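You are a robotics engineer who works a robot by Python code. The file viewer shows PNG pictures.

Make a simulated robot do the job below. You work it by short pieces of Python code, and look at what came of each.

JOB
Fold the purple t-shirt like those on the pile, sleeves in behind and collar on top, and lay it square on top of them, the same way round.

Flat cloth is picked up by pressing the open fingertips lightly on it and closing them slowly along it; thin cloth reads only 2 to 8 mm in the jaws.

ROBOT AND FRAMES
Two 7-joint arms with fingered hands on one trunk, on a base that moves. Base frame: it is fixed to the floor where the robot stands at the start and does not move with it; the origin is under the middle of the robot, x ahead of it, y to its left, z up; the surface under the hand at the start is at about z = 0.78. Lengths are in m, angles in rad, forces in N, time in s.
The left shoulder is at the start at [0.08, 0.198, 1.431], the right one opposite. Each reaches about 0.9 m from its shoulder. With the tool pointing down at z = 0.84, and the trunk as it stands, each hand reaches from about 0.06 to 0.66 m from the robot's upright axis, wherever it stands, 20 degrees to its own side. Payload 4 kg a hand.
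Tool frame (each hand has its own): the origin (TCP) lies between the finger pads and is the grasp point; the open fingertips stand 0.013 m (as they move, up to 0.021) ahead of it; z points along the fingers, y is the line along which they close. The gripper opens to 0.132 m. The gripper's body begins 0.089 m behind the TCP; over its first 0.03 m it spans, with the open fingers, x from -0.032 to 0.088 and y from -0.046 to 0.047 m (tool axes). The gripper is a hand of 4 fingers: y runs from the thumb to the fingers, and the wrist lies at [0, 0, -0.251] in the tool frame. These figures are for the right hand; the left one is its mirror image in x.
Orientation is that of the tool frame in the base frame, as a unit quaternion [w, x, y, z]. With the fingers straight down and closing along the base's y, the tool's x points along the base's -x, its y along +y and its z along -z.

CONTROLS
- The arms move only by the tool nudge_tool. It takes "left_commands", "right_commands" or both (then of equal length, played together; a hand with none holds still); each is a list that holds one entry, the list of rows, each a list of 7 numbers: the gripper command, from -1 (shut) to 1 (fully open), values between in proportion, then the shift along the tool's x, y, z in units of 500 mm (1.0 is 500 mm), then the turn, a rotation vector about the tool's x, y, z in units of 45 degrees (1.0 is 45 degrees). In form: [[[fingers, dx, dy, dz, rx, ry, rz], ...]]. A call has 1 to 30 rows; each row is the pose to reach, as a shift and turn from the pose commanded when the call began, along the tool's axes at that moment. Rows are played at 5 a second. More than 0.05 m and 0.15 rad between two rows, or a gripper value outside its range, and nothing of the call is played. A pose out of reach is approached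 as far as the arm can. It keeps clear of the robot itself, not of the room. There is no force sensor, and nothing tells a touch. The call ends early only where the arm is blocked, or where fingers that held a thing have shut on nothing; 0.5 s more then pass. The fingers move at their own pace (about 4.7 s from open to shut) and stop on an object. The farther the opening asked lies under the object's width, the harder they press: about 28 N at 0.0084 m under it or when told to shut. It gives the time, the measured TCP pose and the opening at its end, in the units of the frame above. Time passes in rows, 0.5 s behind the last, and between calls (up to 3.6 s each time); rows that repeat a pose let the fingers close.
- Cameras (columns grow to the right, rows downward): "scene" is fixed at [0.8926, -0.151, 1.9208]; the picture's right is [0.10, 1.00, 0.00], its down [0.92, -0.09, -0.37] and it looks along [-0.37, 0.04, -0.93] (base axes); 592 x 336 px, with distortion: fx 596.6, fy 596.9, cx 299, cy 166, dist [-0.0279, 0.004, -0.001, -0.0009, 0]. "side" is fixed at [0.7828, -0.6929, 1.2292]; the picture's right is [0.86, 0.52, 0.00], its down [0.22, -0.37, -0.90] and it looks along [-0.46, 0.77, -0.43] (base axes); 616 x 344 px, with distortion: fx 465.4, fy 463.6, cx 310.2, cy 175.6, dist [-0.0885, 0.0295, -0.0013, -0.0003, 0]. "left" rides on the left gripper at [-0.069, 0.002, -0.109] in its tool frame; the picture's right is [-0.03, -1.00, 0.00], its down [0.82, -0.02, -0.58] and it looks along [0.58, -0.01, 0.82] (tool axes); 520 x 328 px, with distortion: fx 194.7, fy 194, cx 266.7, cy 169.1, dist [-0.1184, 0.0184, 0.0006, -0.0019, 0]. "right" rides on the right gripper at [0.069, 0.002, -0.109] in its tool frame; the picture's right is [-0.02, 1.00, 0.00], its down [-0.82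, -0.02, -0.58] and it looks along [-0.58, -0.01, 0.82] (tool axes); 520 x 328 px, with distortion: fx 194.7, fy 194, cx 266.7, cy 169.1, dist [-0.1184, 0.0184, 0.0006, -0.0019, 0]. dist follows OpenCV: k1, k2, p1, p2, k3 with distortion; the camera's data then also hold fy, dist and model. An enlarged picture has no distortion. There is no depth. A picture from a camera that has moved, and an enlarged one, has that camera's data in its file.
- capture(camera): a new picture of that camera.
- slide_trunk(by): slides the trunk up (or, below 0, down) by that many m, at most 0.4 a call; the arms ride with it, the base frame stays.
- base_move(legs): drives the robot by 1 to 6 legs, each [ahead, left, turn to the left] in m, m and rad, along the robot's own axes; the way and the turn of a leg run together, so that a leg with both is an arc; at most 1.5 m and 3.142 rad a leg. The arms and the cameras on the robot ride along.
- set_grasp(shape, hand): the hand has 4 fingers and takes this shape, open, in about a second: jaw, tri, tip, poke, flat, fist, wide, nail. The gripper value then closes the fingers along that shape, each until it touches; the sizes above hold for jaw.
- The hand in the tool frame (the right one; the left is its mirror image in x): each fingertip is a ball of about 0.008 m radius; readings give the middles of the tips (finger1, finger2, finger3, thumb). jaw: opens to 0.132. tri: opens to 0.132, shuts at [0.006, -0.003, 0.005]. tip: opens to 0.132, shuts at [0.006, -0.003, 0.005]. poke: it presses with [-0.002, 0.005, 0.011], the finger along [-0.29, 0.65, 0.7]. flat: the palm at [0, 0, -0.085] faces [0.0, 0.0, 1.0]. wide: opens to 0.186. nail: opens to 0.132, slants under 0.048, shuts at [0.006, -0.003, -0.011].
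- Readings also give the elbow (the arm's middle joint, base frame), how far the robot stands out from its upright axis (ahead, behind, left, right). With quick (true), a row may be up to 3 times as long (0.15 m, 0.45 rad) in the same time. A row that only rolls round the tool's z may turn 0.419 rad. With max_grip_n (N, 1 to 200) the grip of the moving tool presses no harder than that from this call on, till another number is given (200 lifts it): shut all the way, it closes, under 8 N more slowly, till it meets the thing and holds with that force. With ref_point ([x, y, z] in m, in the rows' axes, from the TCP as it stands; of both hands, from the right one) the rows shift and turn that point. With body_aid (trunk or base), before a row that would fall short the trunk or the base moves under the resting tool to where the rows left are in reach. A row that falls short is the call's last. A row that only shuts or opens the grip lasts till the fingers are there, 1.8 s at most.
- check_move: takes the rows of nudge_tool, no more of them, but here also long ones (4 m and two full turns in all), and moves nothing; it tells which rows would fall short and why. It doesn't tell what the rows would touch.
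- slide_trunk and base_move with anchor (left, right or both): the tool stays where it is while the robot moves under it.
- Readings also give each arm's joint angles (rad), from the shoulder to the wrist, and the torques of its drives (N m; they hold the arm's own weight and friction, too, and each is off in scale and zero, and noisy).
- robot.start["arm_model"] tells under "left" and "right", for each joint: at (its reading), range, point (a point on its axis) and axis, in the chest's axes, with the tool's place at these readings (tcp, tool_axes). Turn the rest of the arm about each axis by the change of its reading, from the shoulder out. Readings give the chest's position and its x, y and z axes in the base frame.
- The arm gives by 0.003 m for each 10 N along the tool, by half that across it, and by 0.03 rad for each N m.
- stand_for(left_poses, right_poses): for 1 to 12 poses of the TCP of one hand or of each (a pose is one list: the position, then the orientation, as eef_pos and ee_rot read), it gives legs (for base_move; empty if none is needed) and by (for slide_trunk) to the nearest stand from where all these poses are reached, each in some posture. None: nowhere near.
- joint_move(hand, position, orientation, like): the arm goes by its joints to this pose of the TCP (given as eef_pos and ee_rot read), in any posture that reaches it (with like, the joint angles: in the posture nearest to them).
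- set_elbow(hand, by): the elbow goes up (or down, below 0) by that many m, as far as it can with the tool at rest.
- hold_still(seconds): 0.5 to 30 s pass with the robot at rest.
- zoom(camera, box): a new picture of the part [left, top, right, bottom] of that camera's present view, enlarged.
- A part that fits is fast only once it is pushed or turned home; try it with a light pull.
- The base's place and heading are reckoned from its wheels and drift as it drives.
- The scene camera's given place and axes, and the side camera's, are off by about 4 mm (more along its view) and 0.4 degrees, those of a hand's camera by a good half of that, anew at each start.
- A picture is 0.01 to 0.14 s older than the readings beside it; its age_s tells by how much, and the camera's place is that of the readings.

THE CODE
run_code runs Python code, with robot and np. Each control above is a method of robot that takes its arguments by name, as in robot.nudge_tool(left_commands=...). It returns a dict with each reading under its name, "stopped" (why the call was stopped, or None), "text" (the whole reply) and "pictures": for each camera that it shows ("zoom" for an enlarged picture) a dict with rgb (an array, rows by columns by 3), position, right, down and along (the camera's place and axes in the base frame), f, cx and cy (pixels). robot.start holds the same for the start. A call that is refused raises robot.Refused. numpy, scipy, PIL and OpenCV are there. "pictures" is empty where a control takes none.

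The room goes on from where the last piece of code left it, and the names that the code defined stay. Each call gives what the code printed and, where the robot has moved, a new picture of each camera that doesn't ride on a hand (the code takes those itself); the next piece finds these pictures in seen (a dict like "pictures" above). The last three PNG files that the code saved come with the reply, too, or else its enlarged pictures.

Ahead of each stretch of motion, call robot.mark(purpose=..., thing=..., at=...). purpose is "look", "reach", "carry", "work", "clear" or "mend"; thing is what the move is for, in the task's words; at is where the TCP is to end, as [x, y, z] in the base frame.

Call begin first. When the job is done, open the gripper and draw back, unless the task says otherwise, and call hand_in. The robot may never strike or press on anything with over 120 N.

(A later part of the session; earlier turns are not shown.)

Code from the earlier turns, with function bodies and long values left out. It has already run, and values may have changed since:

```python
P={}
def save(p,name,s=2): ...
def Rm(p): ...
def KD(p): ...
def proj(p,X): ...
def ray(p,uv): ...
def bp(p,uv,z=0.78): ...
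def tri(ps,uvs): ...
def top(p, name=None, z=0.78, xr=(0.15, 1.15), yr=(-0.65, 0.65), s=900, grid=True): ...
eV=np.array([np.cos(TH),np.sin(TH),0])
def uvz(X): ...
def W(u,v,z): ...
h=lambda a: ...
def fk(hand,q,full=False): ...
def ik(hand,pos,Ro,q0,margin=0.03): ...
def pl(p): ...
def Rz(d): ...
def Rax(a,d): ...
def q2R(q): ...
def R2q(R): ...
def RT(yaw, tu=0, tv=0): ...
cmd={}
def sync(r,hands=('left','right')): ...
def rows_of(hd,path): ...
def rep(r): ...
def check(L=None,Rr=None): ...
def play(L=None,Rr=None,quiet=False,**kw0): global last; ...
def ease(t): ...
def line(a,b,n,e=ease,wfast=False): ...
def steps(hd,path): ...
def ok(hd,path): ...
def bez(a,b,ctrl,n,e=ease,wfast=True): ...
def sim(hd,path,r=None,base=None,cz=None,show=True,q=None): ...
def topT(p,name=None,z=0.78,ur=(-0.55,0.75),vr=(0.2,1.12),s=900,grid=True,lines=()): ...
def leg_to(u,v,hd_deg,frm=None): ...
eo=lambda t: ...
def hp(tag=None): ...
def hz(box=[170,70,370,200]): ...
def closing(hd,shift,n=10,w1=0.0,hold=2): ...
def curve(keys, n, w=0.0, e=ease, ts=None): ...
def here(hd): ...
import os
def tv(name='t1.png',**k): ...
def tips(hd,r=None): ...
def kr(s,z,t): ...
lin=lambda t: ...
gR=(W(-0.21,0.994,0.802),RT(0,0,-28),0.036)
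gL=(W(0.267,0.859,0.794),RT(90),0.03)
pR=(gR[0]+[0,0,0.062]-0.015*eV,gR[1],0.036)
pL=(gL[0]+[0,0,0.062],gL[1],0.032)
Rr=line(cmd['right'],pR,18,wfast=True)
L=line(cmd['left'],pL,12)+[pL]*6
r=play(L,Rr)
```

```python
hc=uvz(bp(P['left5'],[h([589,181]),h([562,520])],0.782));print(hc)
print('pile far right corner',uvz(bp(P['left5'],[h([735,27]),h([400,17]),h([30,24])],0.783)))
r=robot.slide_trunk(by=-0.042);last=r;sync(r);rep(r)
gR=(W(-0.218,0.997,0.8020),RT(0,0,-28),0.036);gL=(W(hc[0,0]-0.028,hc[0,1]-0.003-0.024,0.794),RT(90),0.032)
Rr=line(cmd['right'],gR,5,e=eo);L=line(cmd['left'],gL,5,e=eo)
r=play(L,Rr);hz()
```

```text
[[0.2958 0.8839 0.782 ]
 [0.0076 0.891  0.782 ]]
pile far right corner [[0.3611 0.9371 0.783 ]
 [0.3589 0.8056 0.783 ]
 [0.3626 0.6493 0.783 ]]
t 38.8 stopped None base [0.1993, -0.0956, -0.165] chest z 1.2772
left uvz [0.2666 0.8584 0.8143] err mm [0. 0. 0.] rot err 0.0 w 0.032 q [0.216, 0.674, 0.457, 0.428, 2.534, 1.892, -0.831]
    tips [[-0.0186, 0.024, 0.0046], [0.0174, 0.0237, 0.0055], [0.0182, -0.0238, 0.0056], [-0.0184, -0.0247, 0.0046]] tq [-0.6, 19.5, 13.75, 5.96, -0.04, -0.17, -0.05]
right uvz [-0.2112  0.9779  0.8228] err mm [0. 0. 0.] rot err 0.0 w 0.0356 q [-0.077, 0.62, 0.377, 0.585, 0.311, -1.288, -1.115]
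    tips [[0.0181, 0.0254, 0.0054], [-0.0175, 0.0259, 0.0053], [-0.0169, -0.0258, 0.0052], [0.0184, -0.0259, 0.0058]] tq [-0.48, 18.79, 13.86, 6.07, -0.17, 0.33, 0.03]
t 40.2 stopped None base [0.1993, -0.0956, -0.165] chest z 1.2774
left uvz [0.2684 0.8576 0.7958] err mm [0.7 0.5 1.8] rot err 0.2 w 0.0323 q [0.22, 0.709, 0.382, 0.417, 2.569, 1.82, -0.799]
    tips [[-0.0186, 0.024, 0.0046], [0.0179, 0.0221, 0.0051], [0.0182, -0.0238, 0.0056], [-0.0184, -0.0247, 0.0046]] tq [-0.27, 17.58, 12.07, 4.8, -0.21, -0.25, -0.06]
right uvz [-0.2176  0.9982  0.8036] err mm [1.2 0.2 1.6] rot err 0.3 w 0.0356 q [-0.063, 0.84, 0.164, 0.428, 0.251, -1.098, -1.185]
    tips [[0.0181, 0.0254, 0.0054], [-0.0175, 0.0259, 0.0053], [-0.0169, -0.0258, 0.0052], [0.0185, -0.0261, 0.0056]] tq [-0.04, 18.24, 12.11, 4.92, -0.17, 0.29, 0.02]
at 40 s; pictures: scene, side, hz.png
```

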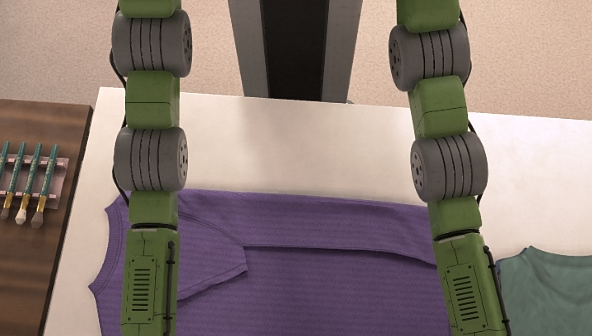

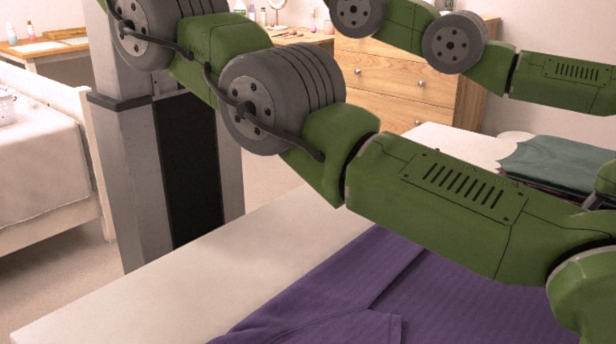

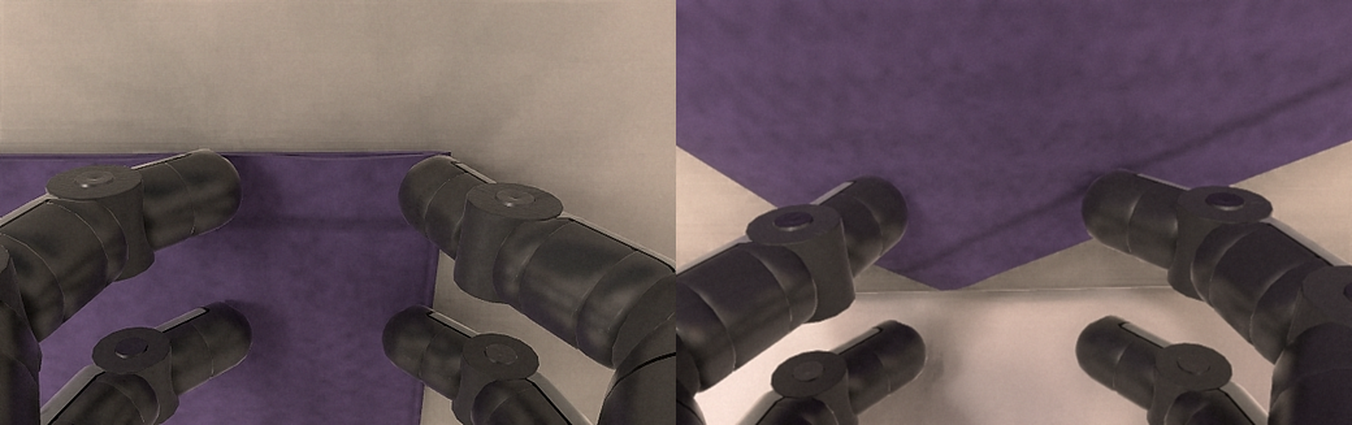

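```python
r=play(closing('left',-0.015*eV,n=9,hold=1),closing('right',[0,0,0],n=9,hold=1))
robot.mark(purpose='work',thing='fold the far side and sleeve of the purple t-shirt in',at=W(-0.218,0.59,0.82).round(3).tolist())
aL=cmd['left'];aR=cmd['right']
L=line(aL,(aL[0]-0.005*eV+[0,0,0.022],aL[1],0),3);Rr=line(aR,(aR[0]-0.014*eV+[0,0,0.045],aR[1],0),3)
r=play(L,Rr)
hz([120,40,420,230])
```

```text
t 42.4 stopped None base [0.1993, -0.0957, -0.165] chest z 1.2772
left uvz [0.2679 0.8424 0.7947] err mm [0.5 0.1 0.7] rot err 0.2 w 0.0119 q [0.227, 0.578, 0.497, 0.482, 2.538, 1.885, -0.836]
    tips [[-0.0181, 0.0062, 0.0013], [0.0179, 0.0076, 0.0028], [0.0177, -0.0078, 0.0018], [-0.0182, -0.009, 0.0033]] tq [-1.0, 16.63, 12.12, 4.99, -0.15, 0.15, -0.13]
right uvz [-0.2175  0.9986  0.8021] err mm [1.6 0.2 0.1] rot err 0.3 w 0.0053 q [-0.063, 0.84, 0.162, 0.428, 0.251, -1.096, -1.187]
    tips [[0.0178, 0.0028, 0.0016], [-0.0185, 0.0047, 0.002], [-0.0181, -0.0045, 0.0022], [0.0181, -0.0056, 0.0039]] tq [-0.88, 18.78, 13.09, 5.52, 0.06, 0.14, 0.06]
clock: 43.7
left_eef_pos: [0.8705, 0.1248, 0.8156]
left_ee_rot: [0.0, -0.645, 0.764, 0.001]
left_grip_width: 0.0119
left_shape: jaw
left_fingertips: [[-0.0181, 0.0062, 0.0013], [0.0179, 0.0076, 0.0028], [0.0177, -0.0078, 0.0018], [-0.0182, -0.009, 0.0033]]
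left_joint angles: [0.229, 0.518, 0.597, 0.508, 2.489, 1.981, -0.888]
left_joint torques: [-0.34, 17.44, 14.11, 6.6, -0.25, -0.01, -0.14]
left_elbow: [0.561, 0.104, 1.09]
right_eef_pos: [0.9337, -0.3788, 0.8466]
right_ee_rot: [0.243, 0.082, 0.966, -0.022]
right_grip_width: 0.0
right_shape: jaw
right_fingertips: [[0.0186, 0.0053, 0.0046], [-0.0176, 0.0053, 0.0049], [-0.0178, -0.0057, 0.005], [0.0182, -0.0069, 0.0044]]
right_joint angles: [-0.063, 0.616, 0.431, 0.588, 0.339, -1.346, -1.112]
right_joint torques: [-0.2, 18.24, 14.49, 6.33, 0.0, 0.17, 0.04]
right_elbow: [0.507, -0.328, 1.087]
left joints allow a turn about the tool's z of: [2.094, -4.014]
right joints allow a turn about the tool's z of: [4.189, -1.92]
trunk travel left (down, up): [-0.687, 0.153]
robot x, y, heading: [0.1993, -0.0956, -0.165]
stands out: [0.8, 0.28, 0.42, 0.28]
chest position: [0.2058, -0.0951, 1.2772]
chest axes: [[0.9871, -0.1603, -0.0038], [0.1603, 0.9871, -0.0005], [0.0039, -0.0001, 1.0]]
stopped in row 3 (right hand): the held thing left the tool; the commanded pose is now the measured one
t 43.7 stopped stopped in row 3 (right hand): the held thing left the tool; the commanded pose is now the measured one base [0.1993, -0.0956, -0.165] chest z 1.2772
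left uvz [0.2682 0.8375 0.8156] err mm [ 0.7  0.3 -0.4] rot err 0.1 w 0.0119 q [0.229, 0.518, 0.597, 0.508, 2.489, 1.981, -0.888]
    tips [[-0.0181, 0.0062, 0.0013], [0.0179, 0.0076, 0.0028], [0.0177, -0.0078, 0.0018], [-0.0182, -0.009, 0.0033]] tq [-0.34, 17.44, 14.11, 6.6, -0.25, -0.01, -0.14]
right uvz [-0.2178  0.9838  0.8466] err mm [ 0.8  0.1 -0.4] rot err 0.3 w 0.0 q [-0.063, 0.616, 0.431, 0.588, 0.339, -1.346, -1.112]
    tips [[0.0186, 0.0053, 0.0046], [-0.0176, 0.0053, 0.0049], [-0.0178, -0.0057, 0.005], [0.0182, -0.0069, 0.0044]] tq [-0.2, 18.24, 14.49, 6.33, 0.0, 0.17, 0.04]
at 44 s; pictures: scene, side, hz.png
```

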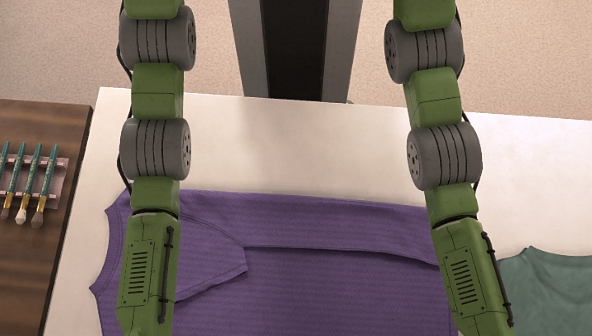

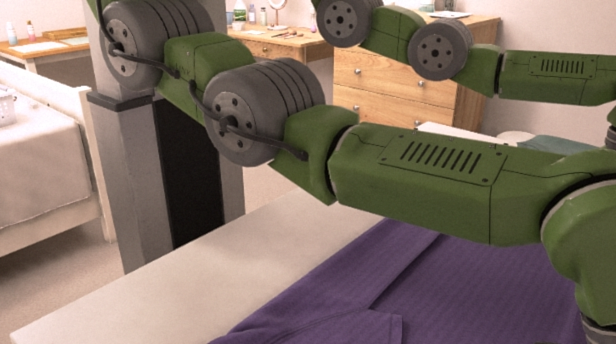

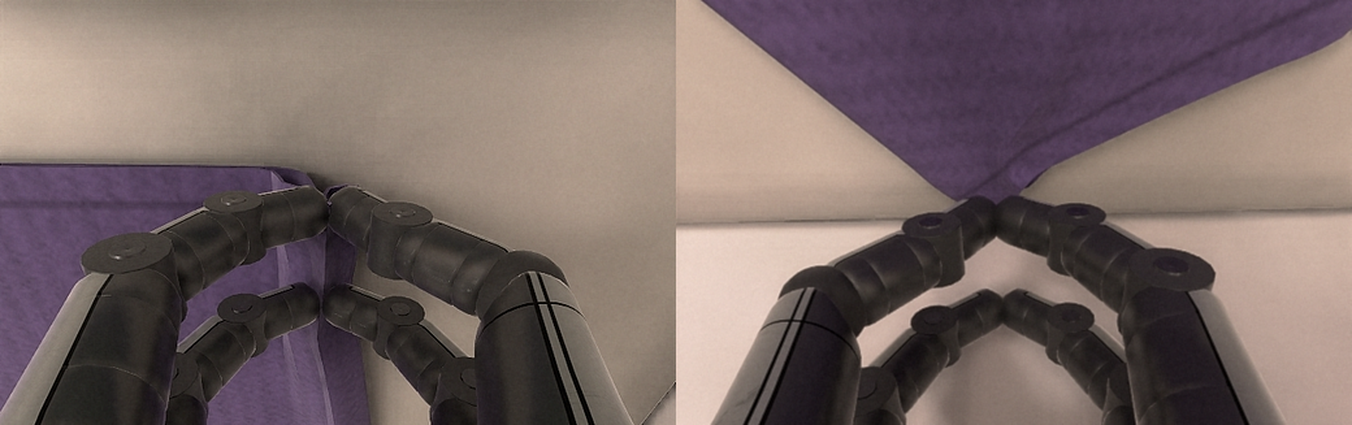

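```python
sync(last)
robot.mark(purpose='mend',thing='far sleeve of the purple t-shirt, pinch anew',at=W(-0.213,0.957,0.794).round(3).tolist())
hp('6');topT(P['right6'],'t2.png',z=0.783,vr=(0.85,1.1),ur=(-0.4,0.0),s=2200);os.remove('left.png')
r=robot.base_move(legs=[[0.07,0,0]],anchor='both');last=r;rep(r);sync(r)
```

```text
t 46.4 stopped None base [0.2769, -0.1045, -0.158] chest z 1.2772
left uvz [0.2691 0.8392 0.8159] err mm [1.8 0.6 0.3] rot err 0.1 w 0.0119 q [0.26, 0.119, 0.906, 0.714, 2.391, 2.157, -1.019]
    tips [[-0.0181, 0.0062, 0.0013], [0.0179, 0.0076, 0.0028], [0.0177, -0.0078, 0.0018], [-0.0182, -0.009, 0.0033]] tq [-0.39, 13.71, 14.12, 6.54, -0.17, -0.03, -0.13]
right uvz [-0.2167  0.986   0.8468] err mm [2.4 0.7 0.2] rot err 0.1 w 0.0 q [-0.072, 0.218, 0.7, 0.867, 0.41, -1.539, -1.038]
    tips [[0.0179, 0.0059, 0.0052], [-0.0185, 0.0068, 0.0037], [-0.0182, -0.007, 0.0043], [0.0182, -0.0069, 0.0044]] tq [-0.54, 14.45, 14.16, 6.65, -0.04, 0.16, 0.1]
at 46 s; pictures: scene, side, right.png, t2.png
```

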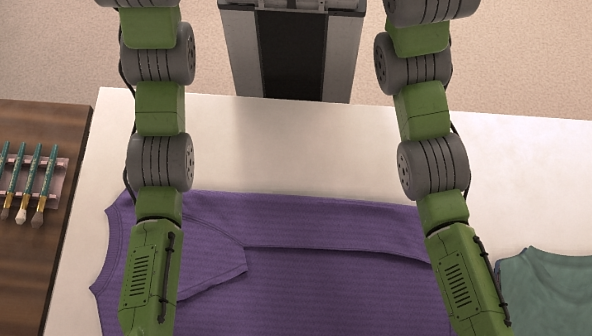

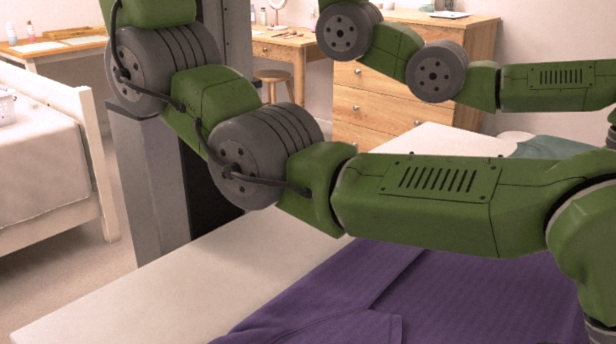

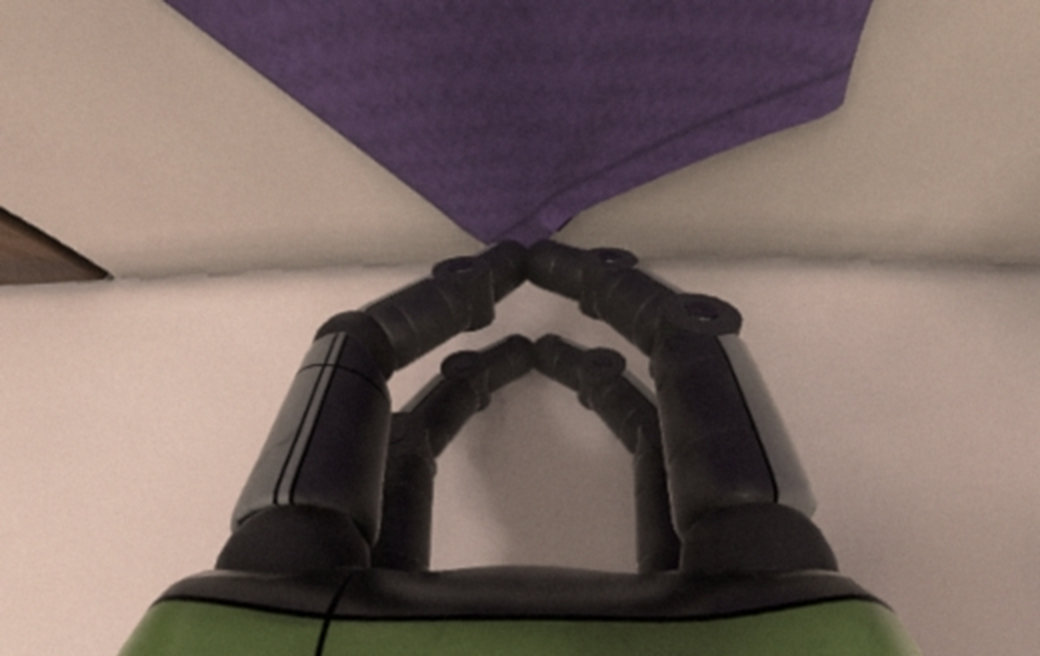

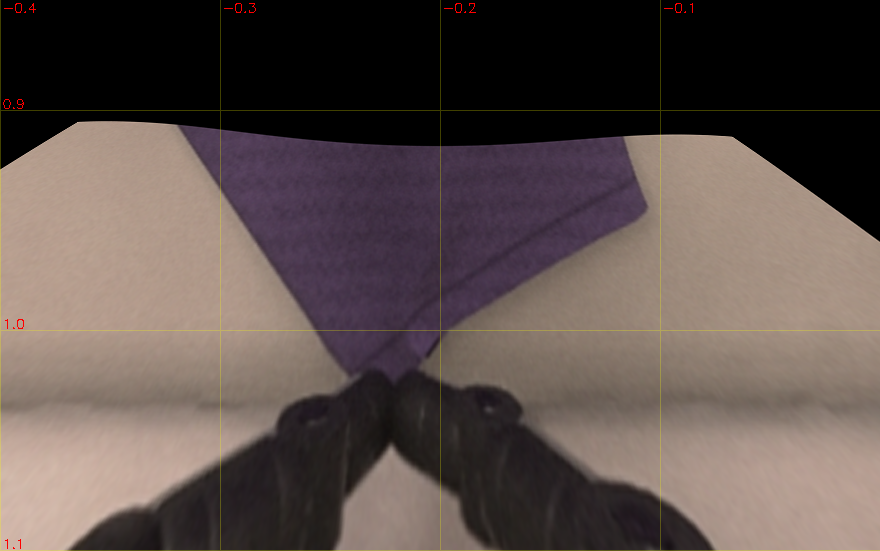

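```python
kR=[here('right')+[0,0,-28],[-0.214,0.962,0.832,0,0,-13],[-0.213,0.956,0.808,0,0,-3],[-0.213,0.955,0.7935,0,0,-1.5]]
Rr=curve(kR,12,w=0.05,e=lin,ts=[0,0.35,0.7,1])
print(ok('right',Rr),steps('right',Rr))
r=play(None,Rr);hz([120,40,420,230])
```

```text
every row is in reach (np.float64(0.0081), 0.075)
t 49.1 stopped None base [0.277, -0.1045, -0.158] chest z 1.2773
left uvz [0.2693 0.8383 0.8164] err mm [-0.8  0.3  0.5] rot err 0.2 w 0.0119 q [0.26, 0.117, 0.906, 0.716, 2.391, 2.157, -1.019]
    tips [[-0.0181, 0.0062, 0.0013], [0.0179, 0.0076, 0.0028], [0.0177, -0.0078, 0.0018], [-0.0182, -0.009, 0.0033]] tq [-0.52, 14.62, 13.33, 5.96, -0.15, -0.21, -0.03]
right uvz [-0.2125  0.9557  0.7962] err mm [0.8 0.4 2.7] rot err 0.3 w 0.0502 q [-0.065, 0.731, 0.384, 0.372, 0.543, -1.752, -0.955]
    tips [[0.0181, 0.0332, 0.0047], [-0.0177, 0.0324, 0.0058], [-0.0182, -0.0332, 0.0053], [0.0175, -0.0337, 0.0054]] tq [-0.45, 16.7, 11.2, 4.38, -0.1, -0.13, 0.02]
at 49 s; pictures: scene, side, hz.png
```

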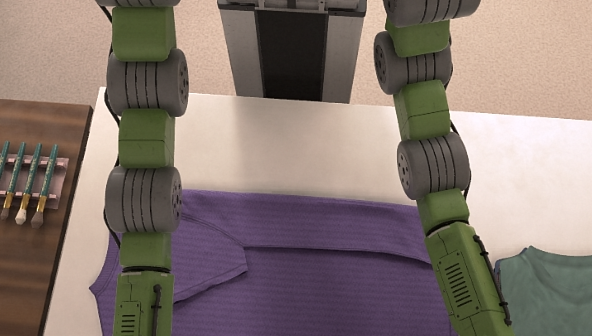

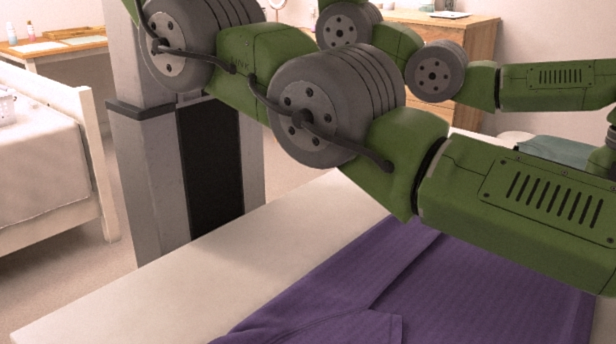

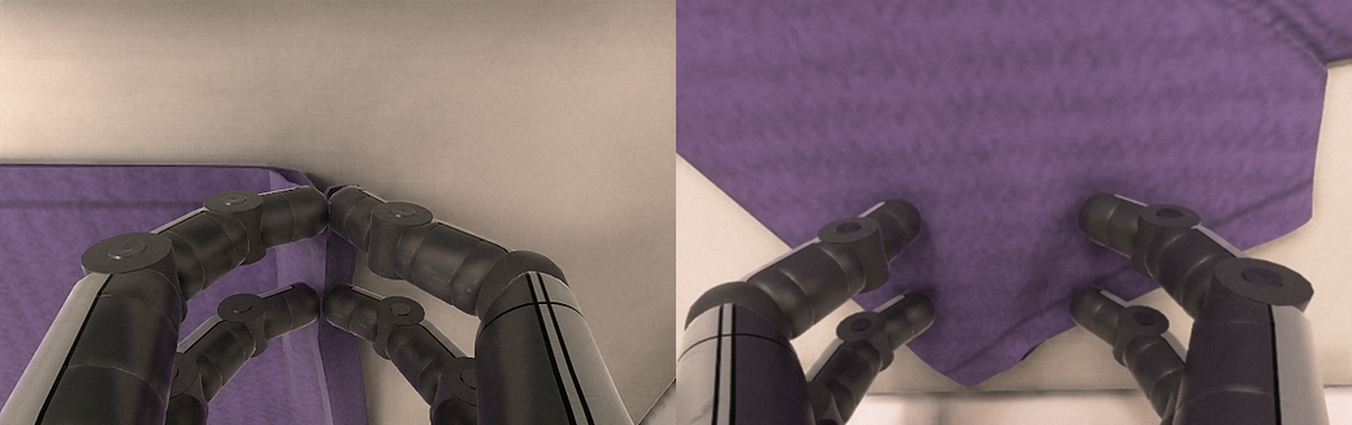

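```python
r=play(None,closing('right',[0,0,-0.001],n=12,hold=1))
robot.mark(purpose='work',thing='fold the far side and sleeve of the purple t-shirt in',at=W(-0.215,0.62,0.82).round(3).tolist())
aR=cmd['right']
Rr=line(aR,(aR[0]-0.012*eV+[0,0,0.045],aR[1],0),3)
r=play(None,Rr)
if r['stopped']: sync(r)
hz([120,40,420,230])
```

```text
t 53.6 stopped None base [0.277, -0.1045, -0.158] chest z 1.2773
left uvz [0.2691 0.8387 0.8162] err mm [-0.5  0.1  0.3] rot err 0.2 w 0.0119 q [0.26, 0.117, 0.906, 0.716, 2.391, 2.157, -1.019]
    tips [[-0.0181, 0.0062, 0.0013], [0.0179, 0.0076, 0.0028], [0.0177, -0.0078, 0.0018], [-0.0182, -0.009, 0.0033]] tq [-0.57, 14.63, 13.28, 6.01, -0.16, -0.18, -0.08]
right uvz [-0.2128  0.9552  0.7941] err mm [0.2 0.2 1.6] rot err 0.2 w 0.0099 q [-0.066, 0.73, 0.38, 0.372, 0.538, -1.749, -0.955]
    tips [[0.0177, 0.0066, 0.002], [-0.019, 0.0082, 0.0032], [-0.0179, -0.0082, 0.0022], [0.0185, -0.0076, 0.0038]] tq [-0.91, 17.31, 11.81, 4.43, 0.1, 0.05, 0.06]
t 54.8 stopped None base [0.277, -0.1045, -0.158] chest z 1.2772
left uvz [0.2691 0.8393 0.8159] err mm [0.1 0.  0. ] rot err 0.0 w 0.0119 q [0.26, 0.117, 0.906, 0.716, 2.389, 2.157, -1.019]
    tips [[-0.0181, 0.0062, 0.0013], [0.0179, 0.0076, 0.0028], [0.0177, -0.0078, 0.0018], [-0.0182, -0.009, 0.0033]] tq [-0.59, 13.87, 13.99, 6.51, -0.21, -0.09, -0.11]
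right uvz [-0.2132  0.943   0.8372] err mm [-0.1 -0.2 -0.3] rot err 0.2 w 0.0096 q [-0.066, 0.564, 0.642, 0.422, 0.635, -1.951, -0.859]
    tips [[0.0177, 0.0066, 0.002], [-0.019, 0.0082, 0.0032], [-0.0172, -0.0069, 0.0019], [0.0185, -0.0076, 0.0038]] tq [-0.71, 18.33, 14.06, 5.81, -0.08, -0.1, 0.11]
at 55 s; pictures: scene, side, hz.png
```

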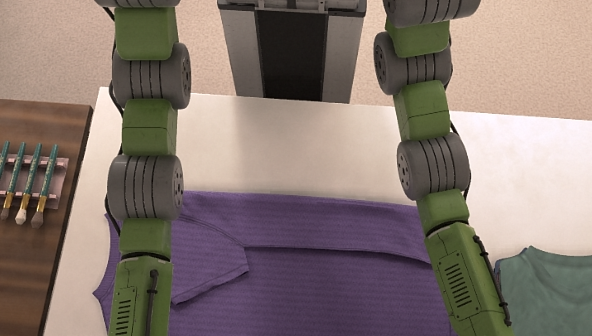

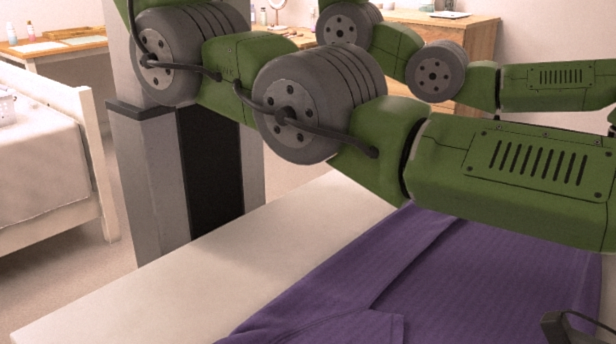

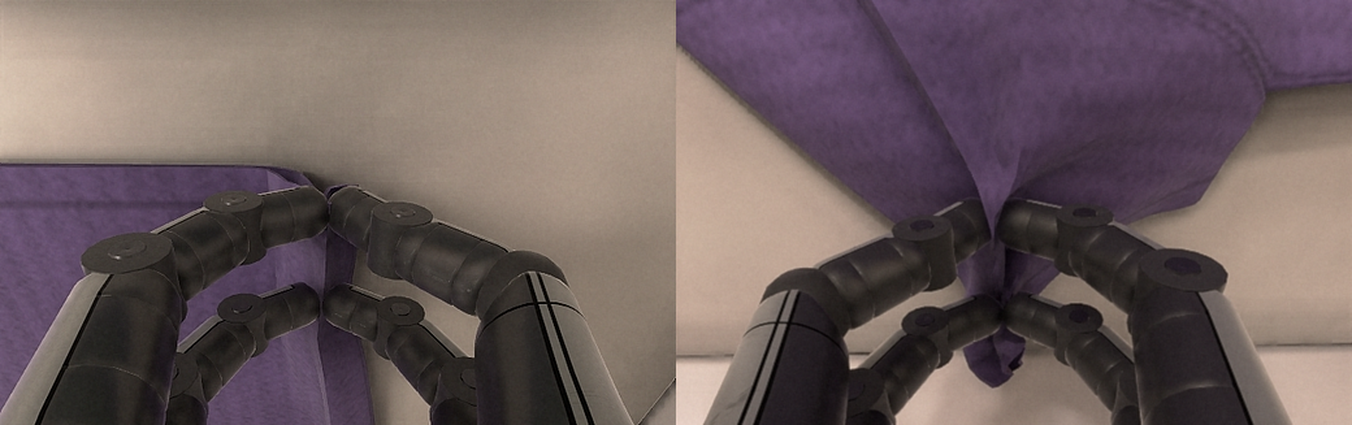

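```python
tv('t0.png')
kL=[here('left')+[90,0,0],[0.268,0.822,0.840,90,0,-3],[0.268,0.798,0.851,90,0,-7],[0.267,0.773,0.851,90,0,-11],[0.266,0.752,0.842,90,0,-14]]
kR=[here('right')+[0,0,-1.5],[-0.213,0.905,0.892,0,0,-8],[-0.213,0.84,0.925,0,0,-16],[-0.213,0.77,0.922,0,0,-23],[-0.213,0.71,0.892,0,0,-29]]
L=curve(kL,14);Rr=curve(kR,14)
o=sim('right',Rr[1::2]);o=sim('left',L[1::2])
a,b=ok('right',Rr),ok('left',L);print(steps('left',L),steps('right',Rr),a,b)
if a.startswith('every') and b.startswith('every'):
    r=play(L,Rr)
    if r['stopped']: sync(r)
    hp('7');tv()
```

```text
[-0.07  0.42  0.81  0.5   0.68 -2.04 -0.81] err 0.0000 j3 [ 0.146 -0.192 -0.153] elbow z 1.102
[-0.08  0.19  1.03  0.65  0.73 -2.14 -0.75] err 0.0000 j3 [ 0.11  -0.195 -0.165] elbow z 1.088
[-0.09 -0.12  1.23  0.89  0.76 -2.21 -0.7 ] err 0.0000 j3 [ 0.059 -0.199 -0.167] elbow z 1.070
[-0.11 -0.42  1.31  1.2   0.73 -2.19 -0.7 ] err 0.0000 j3 [ 0.009 -0.204 -0.153] elbow z 1.046
[-0.13 -0.67  1.28  1.5   0.67 -2.11 -0.73] err 0.0000 j3 [-0.025 -0.211 -0.131] elbow z 1.028
[-0.16 -0.83  1.18  1.72  0.57 -1.96 -0.78] err 0.0000 j3 [-0.044 -0.217 -0.114] elbow z 1.019
[-0.18 -0.91  1.08  1.84  0.48 -1.83 -0.82] err 0.0000 j3 [-0.053 -0.221 -0.102] elbow z 1.015
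[ 0.26  0.07  0.96  0.75  2.38  2.19 -1.04] err 0.0000 j3 [ 0.089  0.201 -0.167] elbow z 1.053
[ 0.27 -0.03  1.03  0.82  2.37  2.22 -1.07] err 0.0000 j3 [ 0.074  0.197 -0.168] elbow z 1.050
[ 0.29 -0.15  1.1   0.92  2.37  2.23 -1.09] err 0.0000 j3 [ 0.055  0.191 -0.166] elbow z 1.043
[ 0.31 -0.27  1.13  1.05  2.41  2.21 -1.09] err 0.0000 j3 [ 0.035  0.184 -0.162] elbow z 1.034
[ 0.33 -0.38  1.14  1.16  2.45  2.17 -1.08] err 0.0000 j3 [ 0.02   0.178 -0.156] elbow z 1.025
[ 0.35 -0.45  1.14  1.24  2.49  2.13 -1.07] err 0.0000 j3 [ 0.01   0.173 -0.151] elbow z 1.019
[ 0.36 -0.49  1.12  1.29  2.52  2.09 -1.06] err 0.0000 j3 [ 0.004  0.17  -0.148] elbow z 1.015
(np.float64(0.0097), 0.026) (np.float64(0.0272), 0.05) every row is in reach every row is in reach
t 58.4 stopped None base [0.277, -0.1045, -0.158] chest z 1.2734
left uvz [0.2659 0.7516 0.8427] err mm [-0.4 -0.1  0.7] rot err 0.2 w 0.0116 q [0.365, -0.518, 1.185, 1.248, 2.527, 2.075, -1.054]
    tips [[-0.018, 0.0052, 0.0007], [0.0179, 0.0076, 0.0028], [0.018, -0.0076, 0.0035], [-0.0182, -0.009, 0.0033]] tq [-0.72, 8.16, 12.39, 6.02, -0.14, -0.19, -0.07]
right uvz [-0.2136  0.7096  0.8924] err mm [-0.5 -0.5  0.4] rot err 0.2 w 0.0096 q [-0.185, -0.96, 1.157, 1.801, 0.473, -1.813, -0.822]
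    tips [[0.0177, 0.0066, 0.002], [-0.019, 0.0082, 0.0032], [-0.0172, -0.0069, 0.0019], [0.0185, -0.0076, 0.0038]] tq [-0.26, 2.18, 10.47, 5.97, -0.08, 0.08, 0.11]
at 59 s; pictures: scene, side, left.png, right.png, t1.png
```

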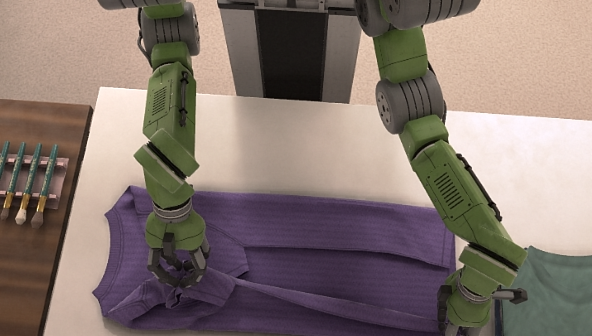

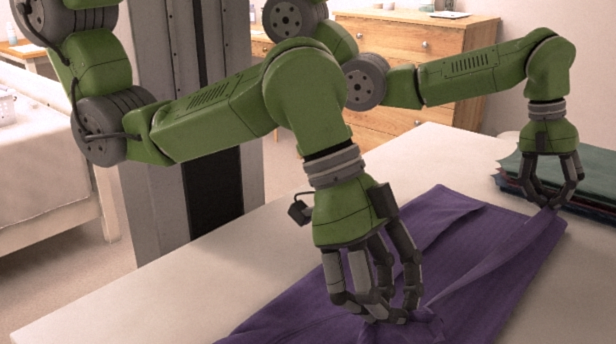

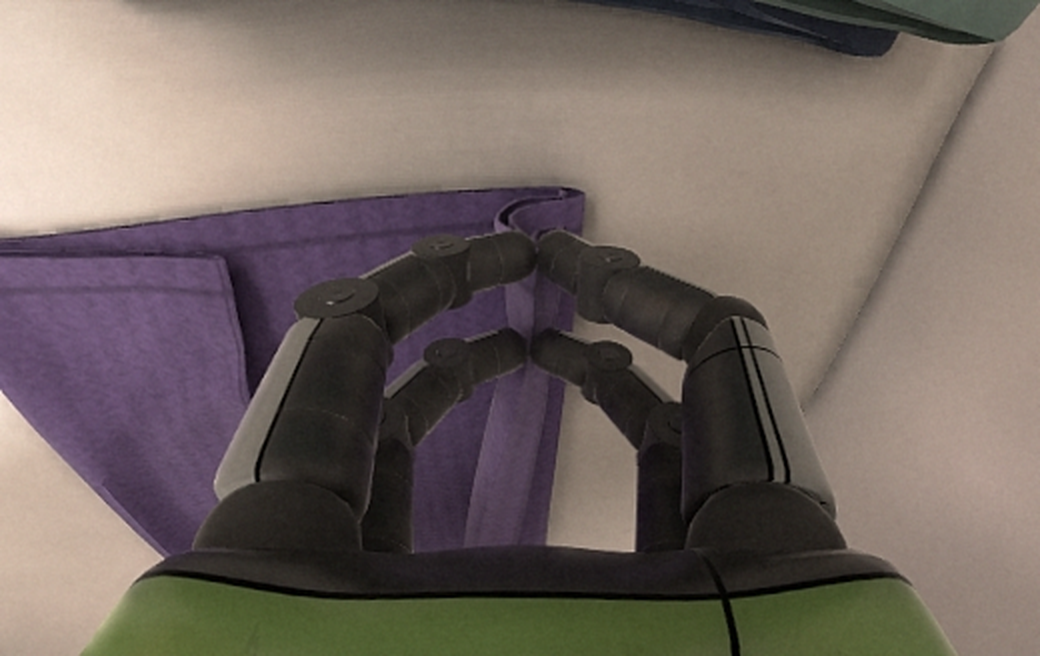

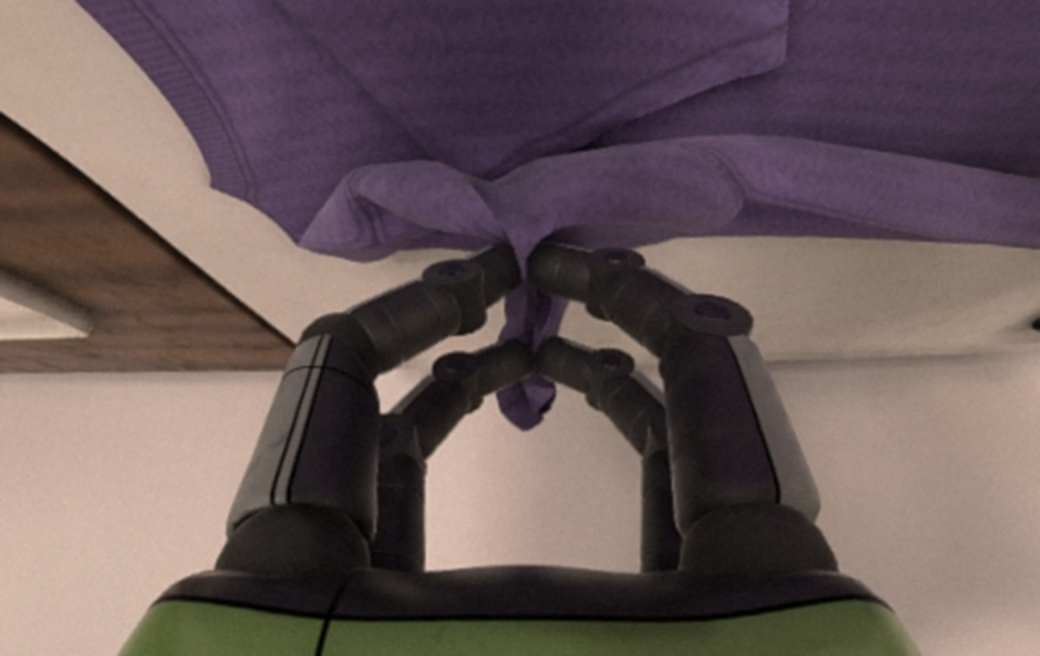

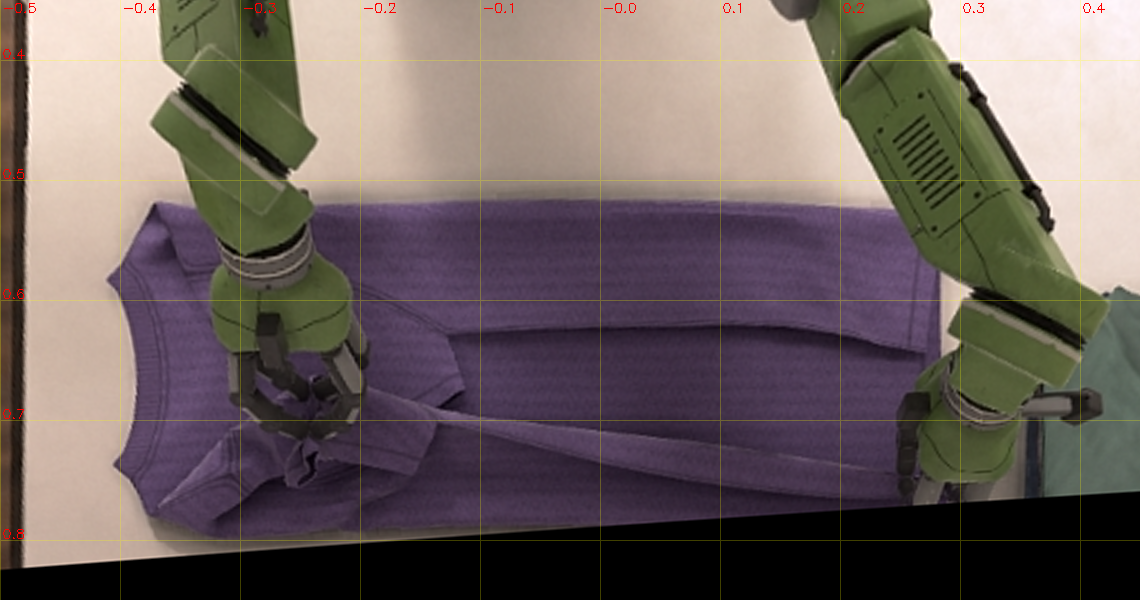

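```python
print('L far fold',uvz(bp(P['left7'],[h([586,196]),h([560,420]),h([547,540])],0.788)))
print('L near fold',uvz(bp(P['left7'],[h([2,393]),h([160,548])],0.786)))
print('R far fold',uvz(bp(P['right7'],[h([300,245]),h([370,262]),h([680,238]),h([850,238]),h([1035,247])],0.788)))
print('R collar',uvz(bp(P['right7'],[h([211,186])],0.783)))
print('pile',uvz(bp(P['left7'],[h([885,54])],0.786)),uvz(bp(P['left7'],[h([990,42])],0.822)))
```

```text
L far fold [[ 0.2906  0.7887  0.788 ]
 [ 0.1513  0.7864  0.788 ]
 [-0.0058  0.786   0.788 ]]
L near fold [[0.2222 0.5141 0.786 ]
 [0.0774 0.508  0.786 ]]
R far fold [[-0.3708  0.7888  0.788 ]
 [-0.33    0.8112  0.788 ]
 [-0.117   0.7944  0.788 ]
 [ 0.0075  0.7921  0.788 ]
 [ 0.1809  0.7967  0.788 ]]
R collar [[-0.4009  0.7367  0.783 ]]
pile [[0.3624 0.9418 0.786 ]] [[0.3665 0.9515 0.822 ]]
at 59 s; pictures: none, as the robot has not moved
```

```python
kL=[here('left')+[90,0,-14],[0.266,0.737,0.829,90,0,-16],[0.266,0.729,0.812,90,0,-17]]
kR=[here('right')+[0,0,-29],[-0.213,0.682,0.862,0,0,-34],[-0.213,0.666,0.828,0,0,-38]]
L=curve(kL,7);Rr=curve(kR,7)
kL2=[kL[-1]+[0.0],[0.264,0.713,0.813,90,0,-5,0.032]]
kR2=[kR[-1]+[0.0],[-0.213,0.660,0.829,0,0,-36,0.04]]
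L+=curve(kL2,7);Rr+=curve(kR2,7)
o=sim('right',Rr[1::2]);o=sim('left',L[1::2])
a,b=ok('right',Rr),ok('left',L);print(steps('left',L),steps('right',Rr),a,b)
if a.startswith('every') and b.startswith('every'):
    r=play(L,Rr)
    if r['stopped']: sync(r)
    hz([120,20,420,230]);tv()
    z=robot.zoom(camera='side',box=[260,180,616,344])['pictures']['zoom'];save(z,'z2.png')
```

```text
[-0.21 -1.    1.05  1.89  0.39 -1.67 -0.86] err 0.0000 j3 [-0.061 -0.226 -0.09 ] elbow z 1.017
[-0.24 -1.05  0.93  1.96  0.28 -1.47 -0.89] err 0.0000 j3 [-0.064 -0.232 -0.083] elbow z 1.019
[-0.27 -1.07  0.83  1.97  0.18 -1.31 -0.9 ] err 0.0000 j3 [-0.064 -0.236 -0.081] elbow z 1.021
[-0.28 -1.07  0.8   1.97  0.15 -1.26 -0.89] err 0.0000 j3 [-0.064 -0.238 -0.08 ] elbow z 1.022
[-0.28 -1.07  0.81  1.97  0.16 -1.28 -0.89] err 0.0000 j3 [-0.064 -0.238 -0.08 ] elbow z 1.022
[-0.28 -1.08  0.82  1.97  0.18 -1.3  -0.89] err 0.0000 j3 [-0.064 -0.238 -0.079] elbow z 1.023
[-0.28 -1.08  0.82  1.97  0.18 -1.32 -0.89] err 0.0000 j3 [-0.065 -0.238 -0.079] elbow z 1.023
[ 0.37 -0.55  1.17  1.29  2.56  2.03 -1.04] err 0.0000 j3 [-0.004  0.166 -0.143] elbow z 1.014
[ 0.39 -0.59  1.14  1.33  2.6   1.98 -1.03] err 0.0000 j3 [-0.008  0.163 -0.139] elbow z 1.009
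[ 0.4  -0.61  1.11  1.35  2.63  1.93 -1.01] err 0.0000 j3 [-0.01   0.161 -0.138] elbow z 1.006
[ 0.4  -0.61  1.11  1.34  2.62  1.94 -1.02] err 0.0000 j3 [-0.01   0.161 -0.138] elbow z 1.006
[ 0.38 -0.59  1.15  1.28  2.55  2.02 -1.05] err 0.0000 j3 [-0.008  0.164 -0.14 ] elbow z 1.011
[ 0.37 -0.56  1.19  1.21  2.47  2.11 -1.09] err 0.0000 j3 [-0.005  0.166 -0.142] elbow z 1.016
[ 0.36 -0.54  1.21  1.16  2.41  2.17 -1.12] err 0.0000 j3 [-0.003  0.168 -0.144] elbow z 1.020
(np.float64(0.0066), 0.037) (np.float64(0.0136), 0.029) every row is in reach every row is in reach
t 62.7 stopped None base [0.277, -0.1045, -0.158] chest z 1.2734
left uvz [0.2638 0.7122 0.8136] err mm [-0.8 -0.1  0.6] rot err 0.3 w 0.0314 q [0.358, -0.55, 1.204, 1.182, 2.409, 2.178, -1.122]
    tips [[-0.0169, 0.0245, 0.0051], [0.018, 0.0245, 0.0044], [0.0175, -0.0238, 0.0056], [-0.0177, -0.0242, 0.0048]] tq [-0.82, 7.11, 12.56, 6.1, -0.06, -0.08, -0.07]
right uvz [-0.213   0.6601  0.8295] err mm [ 0.1 -0.   0.5] rot err 0.3 w 0.0386 q [-0.279, -1.096, 0.843, 1.969, 0.185, -1.316, -0.888]
    tips [[0.0184, 0.0281, 0.0053], [-0.0182, 0.0277, 0.0046], [-0.0183, -0.0276, 0.0041], [0.0182, -0.0268, 0.0062]] tq [-0.25, -1.18, 7.55, 6.29, -0.18, 0.25, 0.03]
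at 63 s; pictures: scene, side, hz.png, t1.png, z2.png
```

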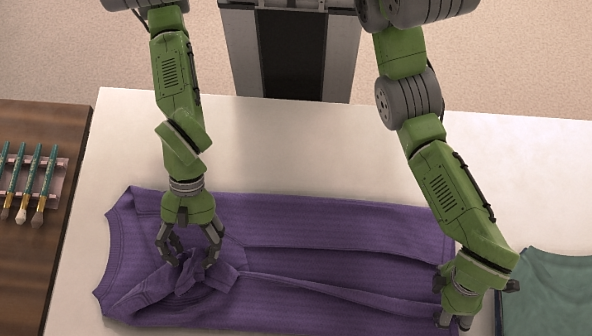

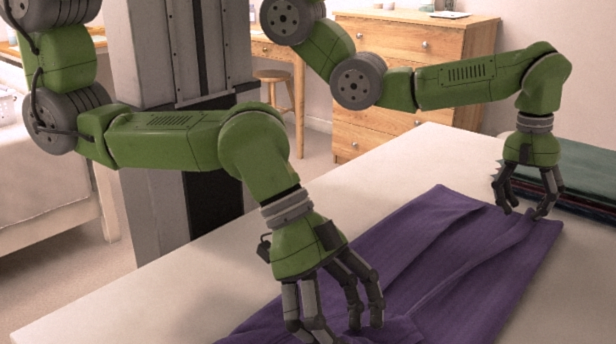

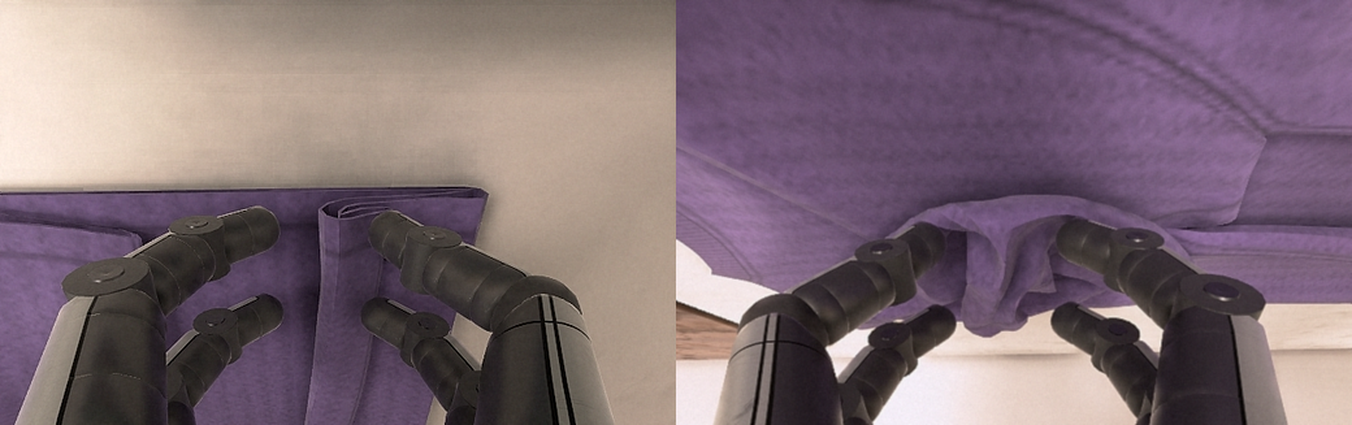

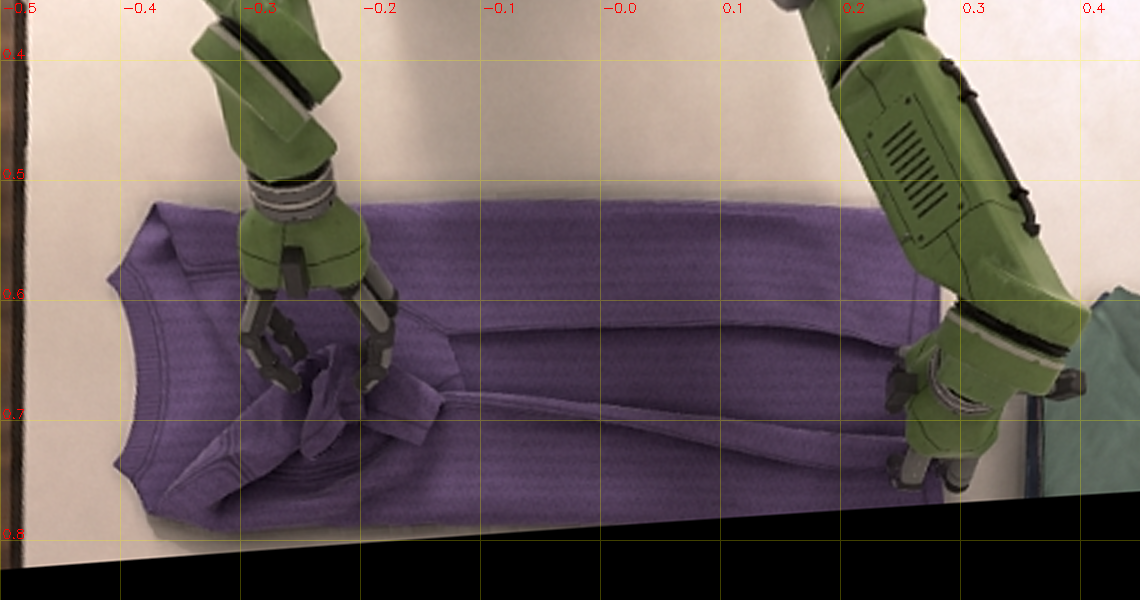

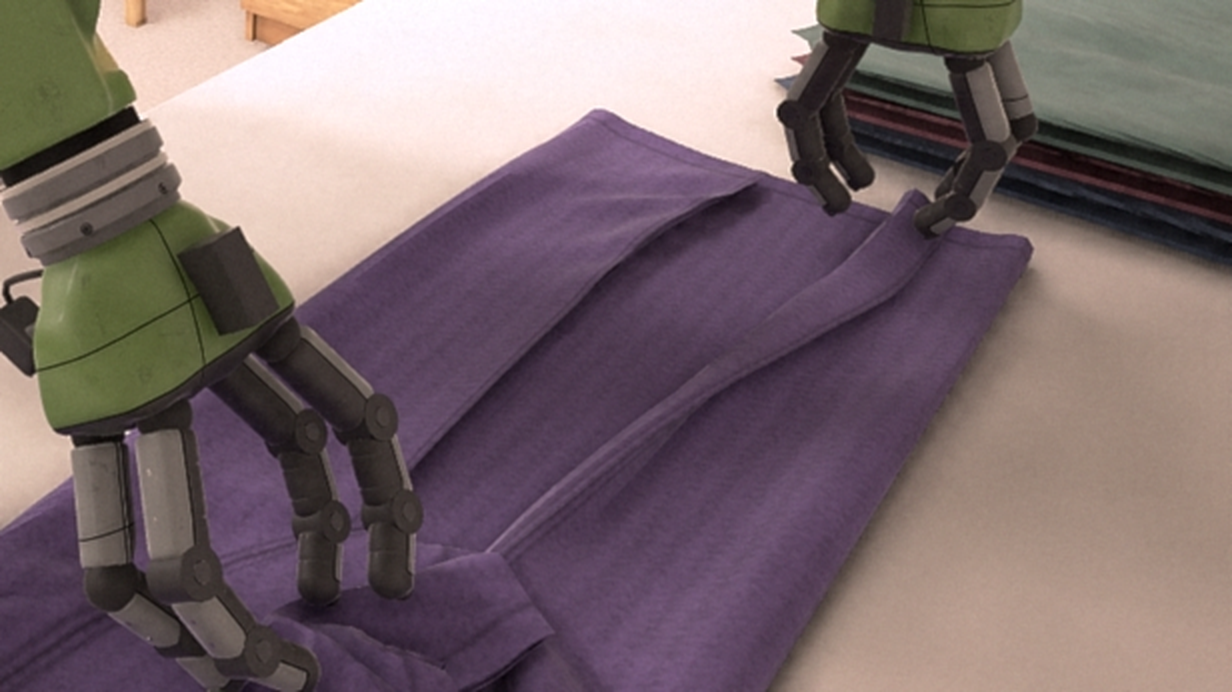

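```python
zs=robot.zoom(camera='scene',box=[100,230,270,336])['pictures']['zoom'];save(zs,'z.png')
zr=robot.zoom(camera='right',box=[200,95,330,185])['pictures']['zoom'];save(zr,'z2.png')
zl=robot.zoom(camera='left',box=[200,85,360,230])['pictures']['zoom'];save(zl,'z3.png')
print(tips('left'),tips('right'),uvz(zr['position']))
```

```text
[[0.2807 0.6882 0.8063]
 [0.2458 0.6882 0.8069]
 [0.2463 0.7364 0.8101]
 [0.2815 0.7367 0.8111]] [[-0.1849  0.6481  0.8145]
 [-0.1852  0.6774  0.8364]
 [-0.2405  0.6774  0.8369]
 [-0.2398  0.649   0.8138]] [[-0.2112  0.5398  0.8784]]
at 63 s; pictures: z.png, z2.png, z3.png
```

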